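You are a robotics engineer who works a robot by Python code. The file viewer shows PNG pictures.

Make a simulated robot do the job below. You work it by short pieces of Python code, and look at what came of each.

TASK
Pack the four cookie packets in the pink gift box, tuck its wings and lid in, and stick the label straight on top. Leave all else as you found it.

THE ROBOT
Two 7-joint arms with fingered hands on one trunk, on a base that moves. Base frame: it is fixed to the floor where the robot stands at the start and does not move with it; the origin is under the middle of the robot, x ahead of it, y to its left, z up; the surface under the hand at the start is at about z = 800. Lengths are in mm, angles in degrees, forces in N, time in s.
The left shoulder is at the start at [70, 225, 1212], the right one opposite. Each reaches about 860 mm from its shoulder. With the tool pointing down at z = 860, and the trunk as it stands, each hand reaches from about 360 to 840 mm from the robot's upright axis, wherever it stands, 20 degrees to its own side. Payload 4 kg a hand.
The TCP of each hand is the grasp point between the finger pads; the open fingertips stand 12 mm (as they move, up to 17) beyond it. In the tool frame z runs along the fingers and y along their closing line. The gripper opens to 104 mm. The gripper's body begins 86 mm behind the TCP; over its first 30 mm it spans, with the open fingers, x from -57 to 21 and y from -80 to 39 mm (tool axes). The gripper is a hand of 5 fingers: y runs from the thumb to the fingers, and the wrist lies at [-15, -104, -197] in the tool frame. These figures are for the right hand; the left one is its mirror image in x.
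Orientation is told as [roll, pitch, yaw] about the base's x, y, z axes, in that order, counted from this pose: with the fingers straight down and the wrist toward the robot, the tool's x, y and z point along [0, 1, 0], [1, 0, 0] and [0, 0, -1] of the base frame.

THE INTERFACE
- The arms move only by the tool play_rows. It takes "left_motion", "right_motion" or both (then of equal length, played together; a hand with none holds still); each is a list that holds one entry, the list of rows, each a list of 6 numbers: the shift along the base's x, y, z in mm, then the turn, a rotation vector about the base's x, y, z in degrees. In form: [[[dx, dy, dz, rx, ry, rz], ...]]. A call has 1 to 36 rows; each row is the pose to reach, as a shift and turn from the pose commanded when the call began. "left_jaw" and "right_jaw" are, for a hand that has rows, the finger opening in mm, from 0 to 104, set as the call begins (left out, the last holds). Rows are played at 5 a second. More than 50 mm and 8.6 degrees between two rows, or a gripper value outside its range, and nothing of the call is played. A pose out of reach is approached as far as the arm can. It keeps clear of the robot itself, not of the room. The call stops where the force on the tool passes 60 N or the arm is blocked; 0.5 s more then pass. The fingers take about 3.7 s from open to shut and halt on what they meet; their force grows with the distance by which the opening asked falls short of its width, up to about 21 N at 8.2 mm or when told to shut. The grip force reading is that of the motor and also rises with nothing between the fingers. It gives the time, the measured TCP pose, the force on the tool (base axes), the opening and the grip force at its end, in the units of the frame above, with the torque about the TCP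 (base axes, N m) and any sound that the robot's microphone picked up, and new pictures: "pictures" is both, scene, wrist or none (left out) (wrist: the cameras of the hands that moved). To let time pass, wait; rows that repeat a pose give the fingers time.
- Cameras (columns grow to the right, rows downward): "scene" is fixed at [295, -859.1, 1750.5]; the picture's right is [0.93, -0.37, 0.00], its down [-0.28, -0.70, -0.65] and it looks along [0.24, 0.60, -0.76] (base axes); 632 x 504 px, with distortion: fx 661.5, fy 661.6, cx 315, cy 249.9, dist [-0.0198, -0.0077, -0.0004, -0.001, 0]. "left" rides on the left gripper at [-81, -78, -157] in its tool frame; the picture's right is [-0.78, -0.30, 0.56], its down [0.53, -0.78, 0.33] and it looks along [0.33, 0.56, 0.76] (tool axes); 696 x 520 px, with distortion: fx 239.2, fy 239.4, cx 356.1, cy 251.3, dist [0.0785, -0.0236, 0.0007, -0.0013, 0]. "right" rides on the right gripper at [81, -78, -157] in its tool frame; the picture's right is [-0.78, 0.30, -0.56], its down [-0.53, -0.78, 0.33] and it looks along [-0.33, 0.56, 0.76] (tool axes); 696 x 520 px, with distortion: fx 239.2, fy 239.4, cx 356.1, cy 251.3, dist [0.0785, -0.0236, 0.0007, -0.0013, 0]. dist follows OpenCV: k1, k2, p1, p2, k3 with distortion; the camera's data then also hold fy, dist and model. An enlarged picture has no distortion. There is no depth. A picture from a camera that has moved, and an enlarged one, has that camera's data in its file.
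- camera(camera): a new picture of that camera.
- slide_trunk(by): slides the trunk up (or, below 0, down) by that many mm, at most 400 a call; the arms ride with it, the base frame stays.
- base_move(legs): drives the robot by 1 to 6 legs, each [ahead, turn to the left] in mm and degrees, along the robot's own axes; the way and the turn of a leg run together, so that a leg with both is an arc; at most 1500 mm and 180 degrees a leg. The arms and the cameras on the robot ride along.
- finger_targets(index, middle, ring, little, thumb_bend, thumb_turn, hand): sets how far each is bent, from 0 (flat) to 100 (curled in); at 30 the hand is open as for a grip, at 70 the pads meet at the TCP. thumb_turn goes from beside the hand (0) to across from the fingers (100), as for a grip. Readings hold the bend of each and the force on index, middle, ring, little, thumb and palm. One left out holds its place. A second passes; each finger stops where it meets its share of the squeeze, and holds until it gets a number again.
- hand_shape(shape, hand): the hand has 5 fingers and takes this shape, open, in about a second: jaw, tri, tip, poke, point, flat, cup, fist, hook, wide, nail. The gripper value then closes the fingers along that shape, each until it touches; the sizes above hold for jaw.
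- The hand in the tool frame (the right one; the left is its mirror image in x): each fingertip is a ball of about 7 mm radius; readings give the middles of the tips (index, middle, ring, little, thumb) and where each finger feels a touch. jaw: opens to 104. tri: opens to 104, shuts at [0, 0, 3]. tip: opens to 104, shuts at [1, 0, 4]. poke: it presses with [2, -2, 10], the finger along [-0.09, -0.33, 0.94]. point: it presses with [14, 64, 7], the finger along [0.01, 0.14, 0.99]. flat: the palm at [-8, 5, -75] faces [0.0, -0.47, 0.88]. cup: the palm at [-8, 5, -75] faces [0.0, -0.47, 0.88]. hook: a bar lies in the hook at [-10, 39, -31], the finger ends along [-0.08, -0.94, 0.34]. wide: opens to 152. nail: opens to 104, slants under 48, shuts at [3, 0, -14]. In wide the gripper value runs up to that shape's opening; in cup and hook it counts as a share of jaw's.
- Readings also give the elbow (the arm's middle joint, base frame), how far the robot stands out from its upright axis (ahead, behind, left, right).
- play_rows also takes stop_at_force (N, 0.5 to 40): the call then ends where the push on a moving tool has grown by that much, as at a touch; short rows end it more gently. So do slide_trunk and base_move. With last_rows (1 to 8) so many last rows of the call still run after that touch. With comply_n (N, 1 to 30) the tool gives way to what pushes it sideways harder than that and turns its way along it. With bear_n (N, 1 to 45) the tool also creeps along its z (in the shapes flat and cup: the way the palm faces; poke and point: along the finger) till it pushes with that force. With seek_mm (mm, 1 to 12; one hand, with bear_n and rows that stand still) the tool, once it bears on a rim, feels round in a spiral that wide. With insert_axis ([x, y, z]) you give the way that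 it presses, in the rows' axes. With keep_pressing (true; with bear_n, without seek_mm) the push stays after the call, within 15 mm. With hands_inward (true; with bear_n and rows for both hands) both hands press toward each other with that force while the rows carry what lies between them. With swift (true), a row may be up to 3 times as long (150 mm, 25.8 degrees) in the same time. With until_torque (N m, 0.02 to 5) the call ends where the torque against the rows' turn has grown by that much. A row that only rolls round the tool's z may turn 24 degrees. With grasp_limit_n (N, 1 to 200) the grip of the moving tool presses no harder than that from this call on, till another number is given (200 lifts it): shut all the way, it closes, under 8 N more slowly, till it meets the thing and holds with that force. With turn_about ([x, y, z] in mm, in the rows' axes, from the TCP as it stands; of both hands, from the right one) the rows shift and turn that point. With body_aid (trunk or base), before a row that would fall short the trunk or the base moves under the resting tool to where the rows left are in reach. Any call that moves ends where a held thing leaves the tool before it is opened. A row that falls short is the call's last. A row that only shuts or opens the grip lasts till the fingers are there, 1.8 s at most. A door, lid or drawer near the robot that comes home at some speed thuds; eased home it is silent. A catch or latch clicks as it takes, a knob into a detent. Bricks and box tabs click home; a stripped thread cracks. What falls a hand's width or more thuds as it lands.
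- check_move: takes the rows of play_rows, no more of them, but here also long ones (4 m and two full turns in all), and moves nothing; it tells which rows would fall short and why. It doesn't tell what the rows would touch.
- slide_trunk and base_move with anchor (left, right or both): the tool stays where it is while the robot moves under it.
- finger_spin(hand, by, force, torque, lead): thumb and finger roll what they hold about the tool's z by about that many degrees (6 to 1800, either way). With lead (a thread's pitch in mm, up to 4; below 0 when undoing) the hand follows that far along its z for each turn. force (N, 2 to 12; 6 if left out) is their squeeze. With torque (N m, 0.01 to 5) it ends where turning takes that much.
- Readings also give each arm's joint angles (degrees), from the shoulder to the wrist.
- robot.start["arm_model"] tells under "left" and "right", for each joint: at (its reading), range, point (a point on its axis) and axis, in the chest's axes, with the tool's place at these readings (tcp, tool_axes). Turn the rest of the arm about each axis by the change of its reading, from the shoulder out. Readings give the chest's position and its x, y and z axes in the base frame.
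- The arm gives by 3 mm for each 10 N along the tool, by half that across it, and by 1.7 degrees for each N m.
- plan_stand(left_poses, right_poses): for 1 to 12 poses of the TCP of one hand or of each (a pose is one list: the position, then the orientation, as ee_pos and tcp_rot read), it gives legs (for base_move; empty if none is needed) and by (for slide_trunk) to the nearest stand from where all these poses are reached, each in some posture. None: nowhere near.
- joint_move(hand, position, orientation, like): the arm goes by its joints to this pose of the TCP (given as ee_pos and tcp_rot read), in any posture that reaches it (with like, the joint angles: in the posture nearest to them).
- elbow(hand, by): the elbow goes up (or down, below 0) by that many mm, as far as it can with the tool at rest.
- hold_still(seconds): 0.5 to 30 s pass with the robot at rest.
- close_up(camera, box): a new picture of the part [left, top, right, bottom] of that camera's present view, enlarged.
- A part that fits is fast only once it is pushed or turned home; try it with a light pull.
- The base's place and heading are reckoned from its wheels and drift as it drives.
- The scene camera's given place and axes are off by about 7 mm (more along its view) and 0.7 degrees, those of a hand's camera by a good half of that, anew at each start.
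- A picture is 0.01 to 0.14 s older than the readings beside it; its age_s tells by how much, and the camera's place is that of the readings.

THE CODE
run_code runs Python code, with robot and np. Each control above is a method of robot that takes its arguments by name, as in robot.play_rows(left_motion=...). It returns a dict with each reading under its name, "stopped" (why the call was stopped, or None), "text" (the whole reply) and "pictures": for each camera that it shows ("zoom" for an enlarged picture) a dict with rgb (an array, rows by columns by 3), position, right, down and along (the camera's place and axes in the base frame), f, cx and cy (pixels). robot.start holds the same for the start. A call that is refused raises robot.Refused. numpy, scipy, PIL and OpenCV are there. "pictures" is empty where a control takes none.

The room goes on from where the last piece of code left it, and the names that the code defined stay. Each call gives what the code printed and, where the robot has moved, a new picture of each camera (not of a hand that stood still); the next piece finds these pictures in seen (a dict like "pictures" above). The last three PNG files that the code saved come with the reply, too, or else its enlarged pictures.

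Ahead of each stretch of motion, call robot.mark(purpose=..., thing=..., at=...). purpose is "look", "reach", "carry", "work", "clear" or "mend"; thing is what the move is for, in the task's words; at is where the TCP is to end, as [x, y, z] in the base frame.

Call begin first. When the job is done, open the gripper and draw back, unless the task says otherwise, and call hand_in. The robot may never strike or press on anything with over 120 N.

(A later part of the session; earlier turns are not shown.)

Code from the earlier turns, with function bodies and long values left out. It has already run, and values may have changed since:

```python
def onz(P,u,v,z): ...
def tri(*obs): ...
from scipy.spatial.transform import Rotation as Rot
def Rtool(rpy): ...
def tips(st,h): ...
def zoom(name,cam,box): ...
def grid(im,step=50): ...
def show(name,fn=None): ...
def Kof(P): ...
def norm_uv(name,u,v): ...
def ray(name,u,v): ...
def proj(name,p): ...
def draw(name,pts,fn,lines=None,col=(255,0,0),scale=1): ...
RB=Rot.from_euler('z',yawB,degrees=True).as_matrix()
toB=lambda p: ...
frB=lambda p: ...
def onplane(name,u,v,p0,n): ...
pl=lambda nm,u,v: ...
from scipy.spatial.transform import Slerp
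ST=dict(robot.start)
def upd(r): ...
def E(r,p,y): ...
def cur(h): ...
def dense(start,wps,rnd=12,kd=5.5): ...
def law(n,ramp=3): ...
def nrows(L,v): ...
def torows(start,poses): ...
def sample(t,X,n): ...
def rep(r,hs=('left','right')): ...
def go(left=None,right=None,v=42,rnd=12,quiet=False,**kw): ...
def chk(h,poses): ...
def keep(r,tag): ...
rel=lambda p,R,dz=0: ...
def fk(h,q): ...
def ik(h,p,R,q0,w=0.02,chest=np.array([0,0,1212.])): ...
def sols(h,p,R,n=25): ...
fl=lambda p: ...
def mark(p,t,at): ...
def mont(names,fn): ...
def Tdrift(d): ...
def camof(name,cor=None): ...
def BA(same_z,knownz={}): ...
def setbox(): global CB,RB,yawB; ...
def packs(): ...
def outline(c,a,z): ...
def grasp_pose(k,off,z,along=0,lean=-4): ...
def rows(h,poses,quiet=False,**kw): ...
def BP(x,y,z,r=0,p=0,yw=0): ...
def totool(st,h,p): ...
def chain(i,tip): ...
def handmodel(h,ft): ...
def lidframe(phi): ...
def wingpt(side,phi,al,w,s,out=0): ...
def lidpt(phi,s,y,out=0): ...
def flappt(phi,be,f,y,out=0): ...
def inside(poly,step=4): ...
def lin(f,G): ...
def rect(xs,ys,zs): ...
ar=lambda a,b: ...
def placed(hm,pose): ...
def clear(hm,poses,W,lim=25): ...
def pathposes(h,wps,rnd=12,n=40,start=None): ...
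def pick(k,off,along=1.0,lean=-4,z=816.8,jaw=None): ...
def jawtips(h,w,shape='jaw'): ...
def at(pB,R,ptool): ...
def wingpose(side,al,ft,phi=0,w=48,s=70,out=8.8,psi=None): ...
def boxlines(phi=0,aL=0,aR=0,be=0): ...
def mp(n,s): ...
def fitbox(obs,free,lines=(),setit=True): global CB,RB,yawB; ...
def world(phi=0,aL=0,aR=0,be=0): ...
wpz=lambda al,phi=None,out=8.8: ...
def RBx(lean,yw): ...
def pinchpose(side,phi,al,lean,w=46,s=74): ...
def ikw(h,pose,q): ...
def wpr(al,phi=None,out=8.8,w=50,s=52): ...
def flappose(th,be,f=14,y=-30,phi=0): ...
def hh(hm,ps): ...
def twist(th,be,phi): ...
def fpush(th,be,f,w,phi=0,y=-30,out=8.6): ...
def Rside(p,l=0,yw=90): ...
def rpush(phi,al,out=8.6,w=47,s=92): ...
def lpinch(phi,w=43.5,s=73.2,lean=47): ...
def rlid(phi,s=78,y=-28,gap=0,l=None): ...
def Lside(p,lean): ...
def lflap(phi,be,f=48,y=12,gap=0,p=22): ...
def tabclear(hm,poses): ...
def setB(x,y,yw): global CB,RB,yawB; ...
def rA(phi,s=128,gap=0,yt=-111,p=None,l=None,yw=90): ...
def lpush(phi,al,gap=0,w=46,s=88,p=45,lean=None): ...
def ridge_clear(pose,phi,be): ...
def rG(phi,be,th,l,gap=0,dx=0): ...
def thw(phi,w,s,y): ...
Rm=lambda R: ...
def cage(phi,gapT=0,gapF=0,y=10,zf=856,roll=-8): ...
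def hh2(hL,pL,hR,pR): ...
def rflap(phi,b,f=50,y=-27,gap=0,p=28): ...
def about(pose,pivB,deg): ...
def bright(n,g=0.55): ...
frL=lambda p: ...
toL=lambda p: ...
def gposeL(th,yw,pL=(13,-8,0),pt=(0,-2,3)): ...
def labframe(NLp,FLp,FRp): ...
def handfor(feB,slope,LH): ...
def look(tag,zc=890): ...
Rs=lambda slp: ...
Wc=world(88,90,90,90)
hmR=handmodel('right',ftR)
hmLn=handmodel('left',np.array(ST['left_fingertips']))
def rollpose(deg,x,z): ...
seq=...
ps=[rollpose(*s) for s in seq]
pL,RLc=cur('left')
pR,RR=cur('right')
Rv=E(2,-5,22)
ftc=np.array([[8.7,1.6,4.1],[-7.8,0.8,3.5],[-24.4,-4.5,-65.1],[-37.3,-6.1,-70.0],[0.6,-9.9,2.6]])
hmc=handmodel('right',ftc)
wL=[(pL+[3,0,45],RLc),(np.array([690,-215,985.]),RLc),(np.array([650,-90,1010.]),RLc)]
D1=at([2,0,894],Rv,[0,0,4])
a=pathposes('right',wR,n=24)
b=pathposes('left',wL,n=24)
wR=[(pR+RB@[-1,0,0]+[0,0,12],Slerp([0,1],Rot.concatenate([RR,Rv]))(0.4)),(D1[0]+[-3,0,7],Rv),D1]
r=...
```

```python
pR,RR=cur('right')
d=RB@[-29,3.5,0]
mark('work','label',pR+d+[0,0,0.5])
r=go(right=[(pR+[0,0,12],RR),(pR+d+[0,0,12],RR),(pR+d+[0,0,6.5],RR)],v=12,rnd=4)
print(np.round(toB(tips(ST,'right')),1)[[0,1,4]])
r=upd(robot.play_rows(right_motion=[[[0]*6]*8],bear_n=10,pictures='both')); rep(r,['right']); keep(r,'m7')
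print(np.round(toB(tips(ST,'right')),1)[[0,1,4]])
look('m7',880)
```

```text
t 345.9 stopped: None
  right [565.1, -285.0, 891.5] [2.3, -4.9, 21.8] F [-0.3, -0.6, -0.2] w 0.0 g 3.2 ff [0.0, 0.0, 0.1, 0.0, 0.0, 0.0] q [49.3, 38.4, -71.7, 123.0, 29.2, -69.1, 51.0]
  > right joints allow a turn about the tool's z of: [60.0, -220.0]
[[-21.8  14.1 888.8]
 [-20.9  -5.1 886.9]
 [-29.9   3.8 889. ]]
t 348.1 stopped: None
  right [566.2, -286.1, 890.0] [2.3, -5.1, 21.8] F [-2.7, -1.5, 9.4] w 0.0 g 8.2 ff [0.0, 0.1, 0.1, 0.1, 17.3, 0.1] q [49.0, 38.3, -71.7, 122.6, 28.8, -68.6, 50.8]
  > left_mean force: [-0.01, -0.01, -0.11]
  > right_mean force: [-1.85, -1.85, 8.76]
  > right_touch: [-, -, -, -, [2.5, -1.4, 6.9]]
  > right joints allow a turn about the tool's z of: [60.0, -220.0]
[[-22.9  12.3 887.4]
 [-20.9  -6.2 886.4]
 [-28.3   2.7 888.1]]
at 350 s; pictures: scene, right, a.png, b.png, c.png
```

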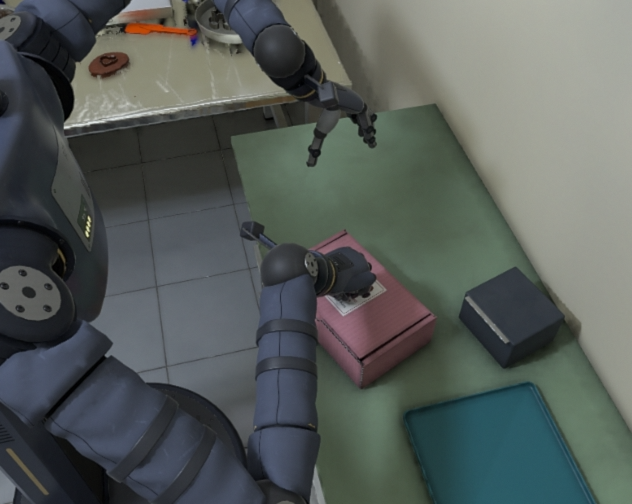

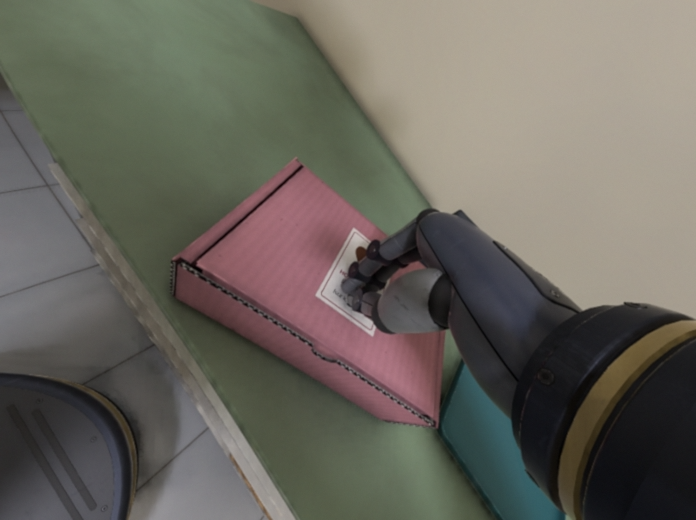

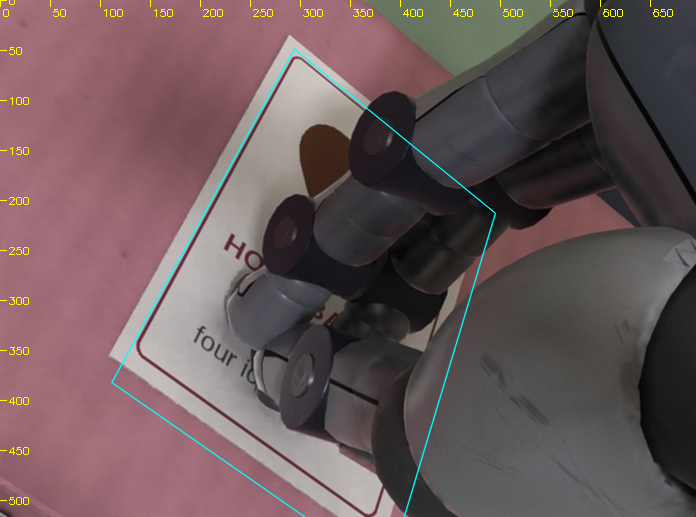

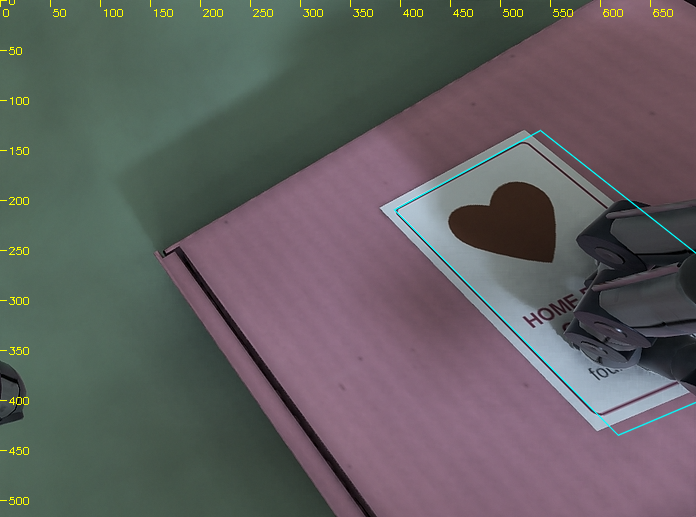

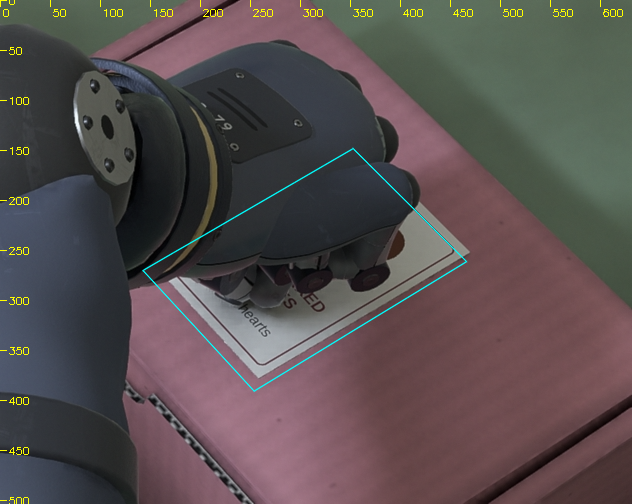

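```python
pR,RR=cur('right')
Rf=E(5,-25,30); tgt=np.array([545,-480,1000.])
wR=[(pR+[0,0,55],RR),(tgt,Rf)]
a=pathposes('right',wR,n=24,rnd=16)
rr=robot.check_move(right_motion=[torows(cur('right'),a[3::4])]); print(rr['text'])
mark('clear','label',tgt)
r=go(right=wR,v=36,rnd=16,right_jaw=104,pictures='both'); keep(r,'f1')
zoom('fS','scene',[265,215,455,390]); keep(robot.camera(camera='left'),'f1')
zoom('fL','left',[440,170,695,500])
c=proj('rightf1',np.array([frB([0,0,870])]))[0]; print(c)
c=np.clip(c,[151,113],[544,406]); zoom('fR','right',[c[0]-150,c[1]-112,c[0]+150,c[1]+112])
show('fS','a.png'); show('fL','b.png'); show('fR','c.png')
```

```text
every row is in reach
right fingertips at the last pose, as now bent (base frame): [[546.0, -468.0, 994.0], [554.0, -484.0, 993.0], [534.0, -521.0, 1049.0], [538.0, -533.0, 1052.0], [544.0, -478.0, 992.0]]
t 355.2 stopped: None
  right [545.2, -479.6, 994.3] [4.8, -24.9, 30.3] F [0.0, 0.5, -0.3] w 102.8 g 0.1 ff [0.0, 0.0, 0.0, 0.0, 0.0, 0.0] q [46.3, 86.2, -62.1, 126.9, 82.4, -17.2, 0.2]
  > right joints allow a turn about the tool's z of: [0.0, 0.0]
[221.8 230.1]
at 357 s; pictures: scene, right, a.png, b.png, c.png
```

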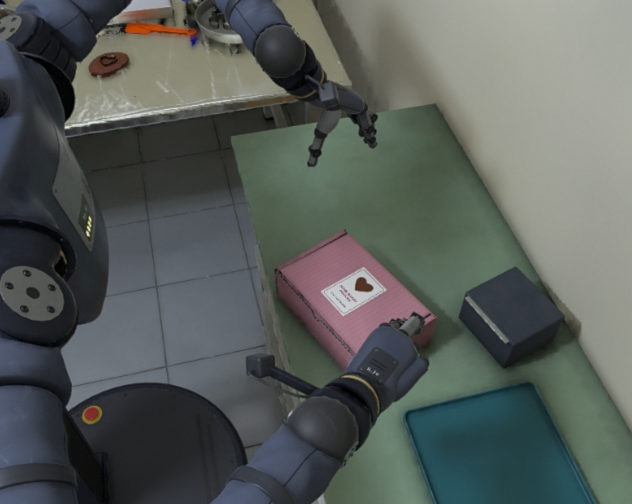

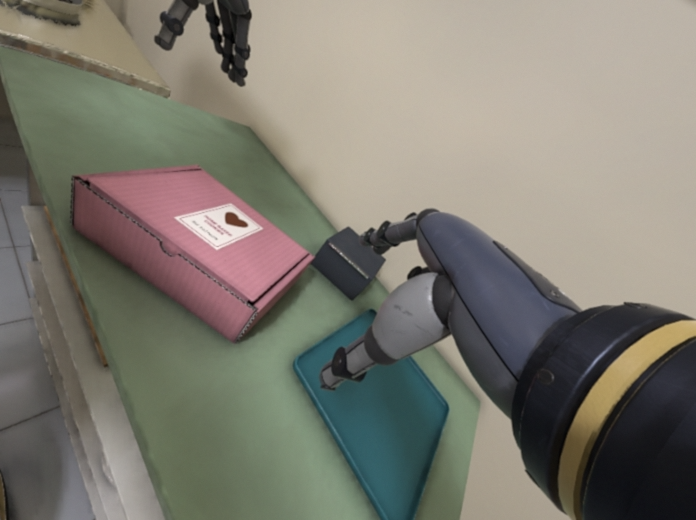

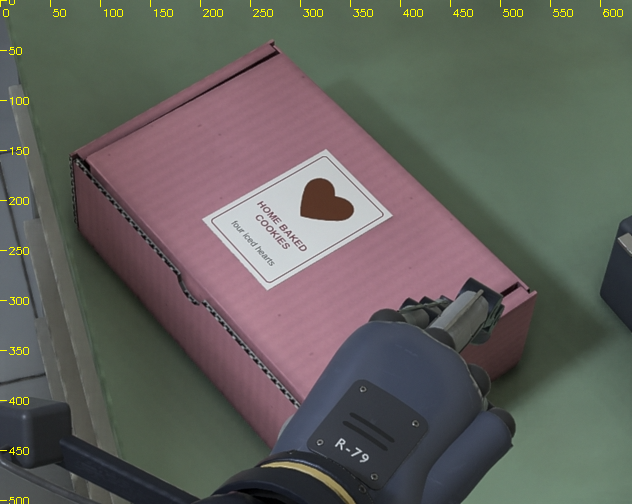

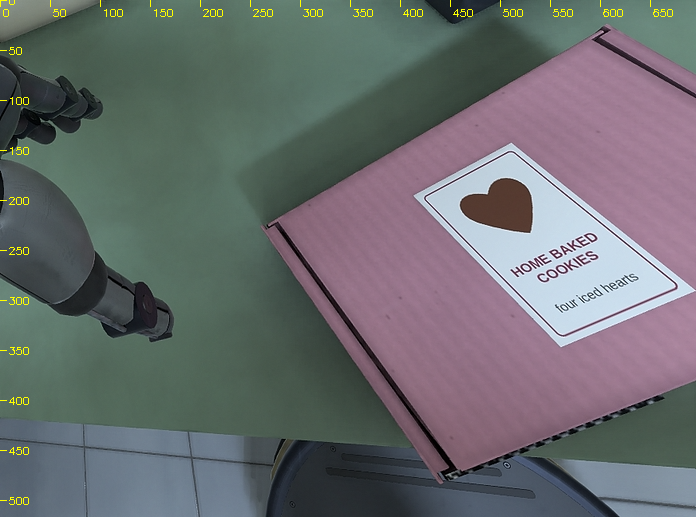

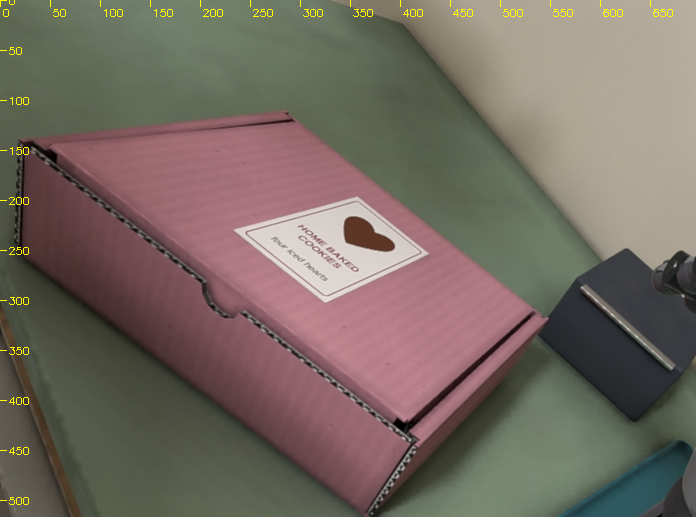

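```python
obs=[('FLo','fS',69,154),('BLo','fS',273,40),('BRo','fS',537,292),('BLo','fL',262,226),('BRo','fL',609,24),('FLo','fL',441,484),('FLo','fR',18,140),('BLo','fR',287,111),('BRo','fR',549,319),('FRo','fR',419,446)]
s=fitbox(obs,['x','y','yaw'])
Cn={'FL':[(326,149),(414,195),(357,196)],'FR':[(393,215),(511,143),(429,253)],'NR':[(269,290),(695,290),(327,302)],'NL':[(202,219),(561,347),(233,230)]}
P={k:toB(tri(*[(n,*uv) for n,uv in zip(('fS','fL','fR'),v)])[0]) for k,v in Cn.items()}
print({k:np.round(v,1).tolist() for k,v in P.items()})
ax=P['FL']+P['FR']-P['NL']-P['NR']; print('centre',np.round(sum(P.values())/4,1),'skew',np.degrees(np.arctan2(ax[1],ax[0])),'tilt',np.degrees(ax[2]/180))
print('box moved',np.hypot(s['x']-615.5,s['y']+257.1),'turned',s['yaw']+7.3)
fl_=frB([-74.8,116.5,0]); print('corner inside edge by',(fl_[0]-476)*np.cos(np.radians(7.3))-(fl_[1]+257)*np.sin(np.radians(7.3)))
c=proj('rightf1',np.array([frB([-10,0,878])]))[0]; bx=[c[0]-62,c[1]-46,c[0]+62,c[1]+46]
zoom('g0','right',bx)
r=upd(robot.hold_still(seconds=3)); rep(r)
zoom('g1','right',bx); mont(['g0','g1'],'a.png')
keep(robot.camera(camera='scene'),'end'); mont([grid(robot.start['pictures']['scene']['rgb']),'sceneend'],'b.png')
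```

```text
{'x': 594.6, 'y': -278.5, 'yaw': 15.1, 'phi': 59.0, 'aL': 92.0, 'aR': 102.1, 'be': 106.5} [0.4 0.6 0.9 0.7 0.1 1.1 1.2 0.1 0.8 0.2]
{'FL': [45.7, 29.4, 877.2], 'FR': [45.3, -30.1, 877.3], 'NR': [-43.9, -29.8, 880.0], 'NL': [-44.0, 30.3, 879.7]}
centre [  0.8  -0.  878.5] skew -0.38382851783872707 tilt -1.638904172707222
box moved 29.903849893595783 turned 22.359671145578535
corner inside edge by 6.886914489877315
t 362.4 stopped: None
  left [651.6, -88.2, 1003.2] [-6.0, 4.0, 10.0] F [-1.1, 0.2, 0.5] w 96.1 g 0.2 ff [0.0, 0.1, 0.0, 0.1, 0.1, 0.0] q [108.7, 46.2, -113.6, 120.5, 61.6, -72.2, 101.1]
  right [545.4, -479.5, 993.8] [4.8, -24.8, 30.3] F [0.2, 0.2, -1.1] w 102.8 g 0.1 ff [0.0, 0.0, 0.1, 0.0, 0.1, 0.0] q [46.2, 86.1, -62.1, 126.9, 82.4, -17.2, 0.2]
  > left_mean force: [0.0, -0.03, 0.16]
  > right_mean force: [-0.02, 0.01, -0.03]
at 364 s; pictures: scene, a.png, b.png
```

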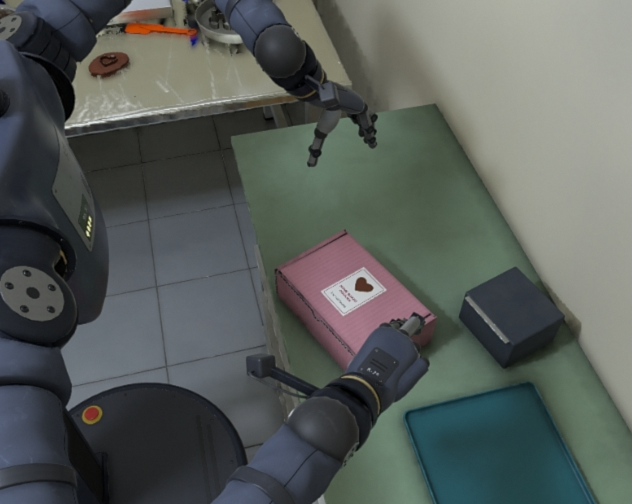

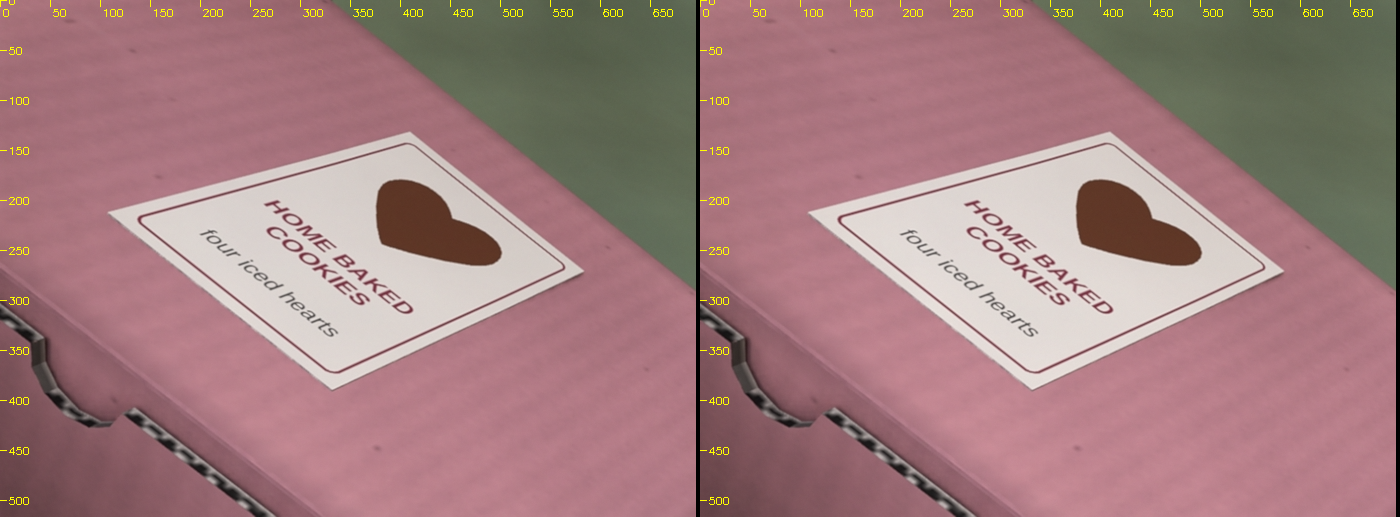

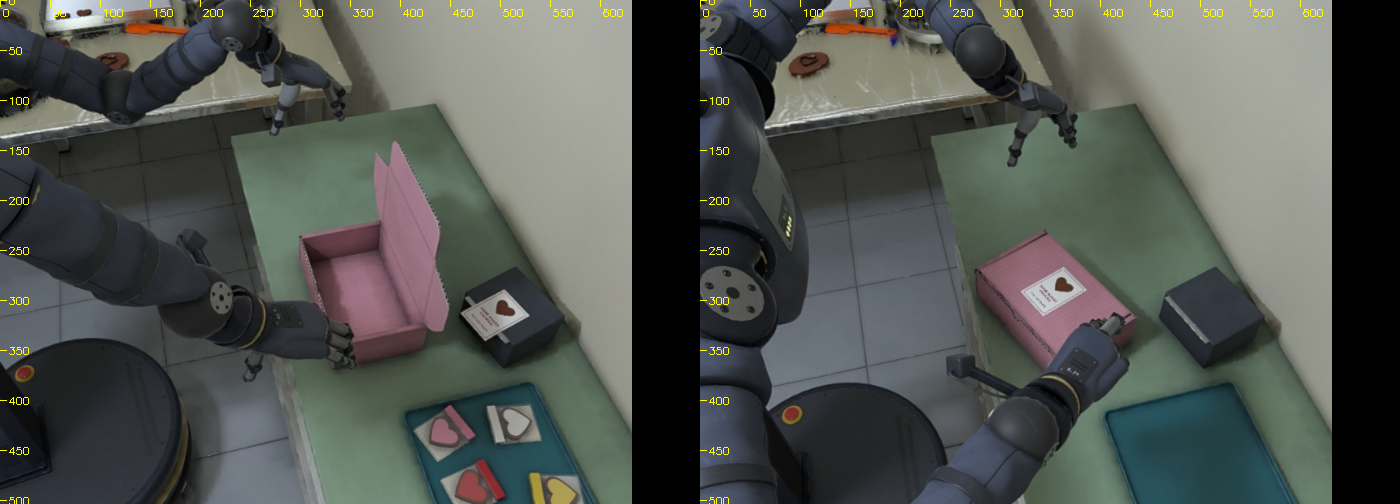

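Request:
hand_in()

```text
Handed in.
```

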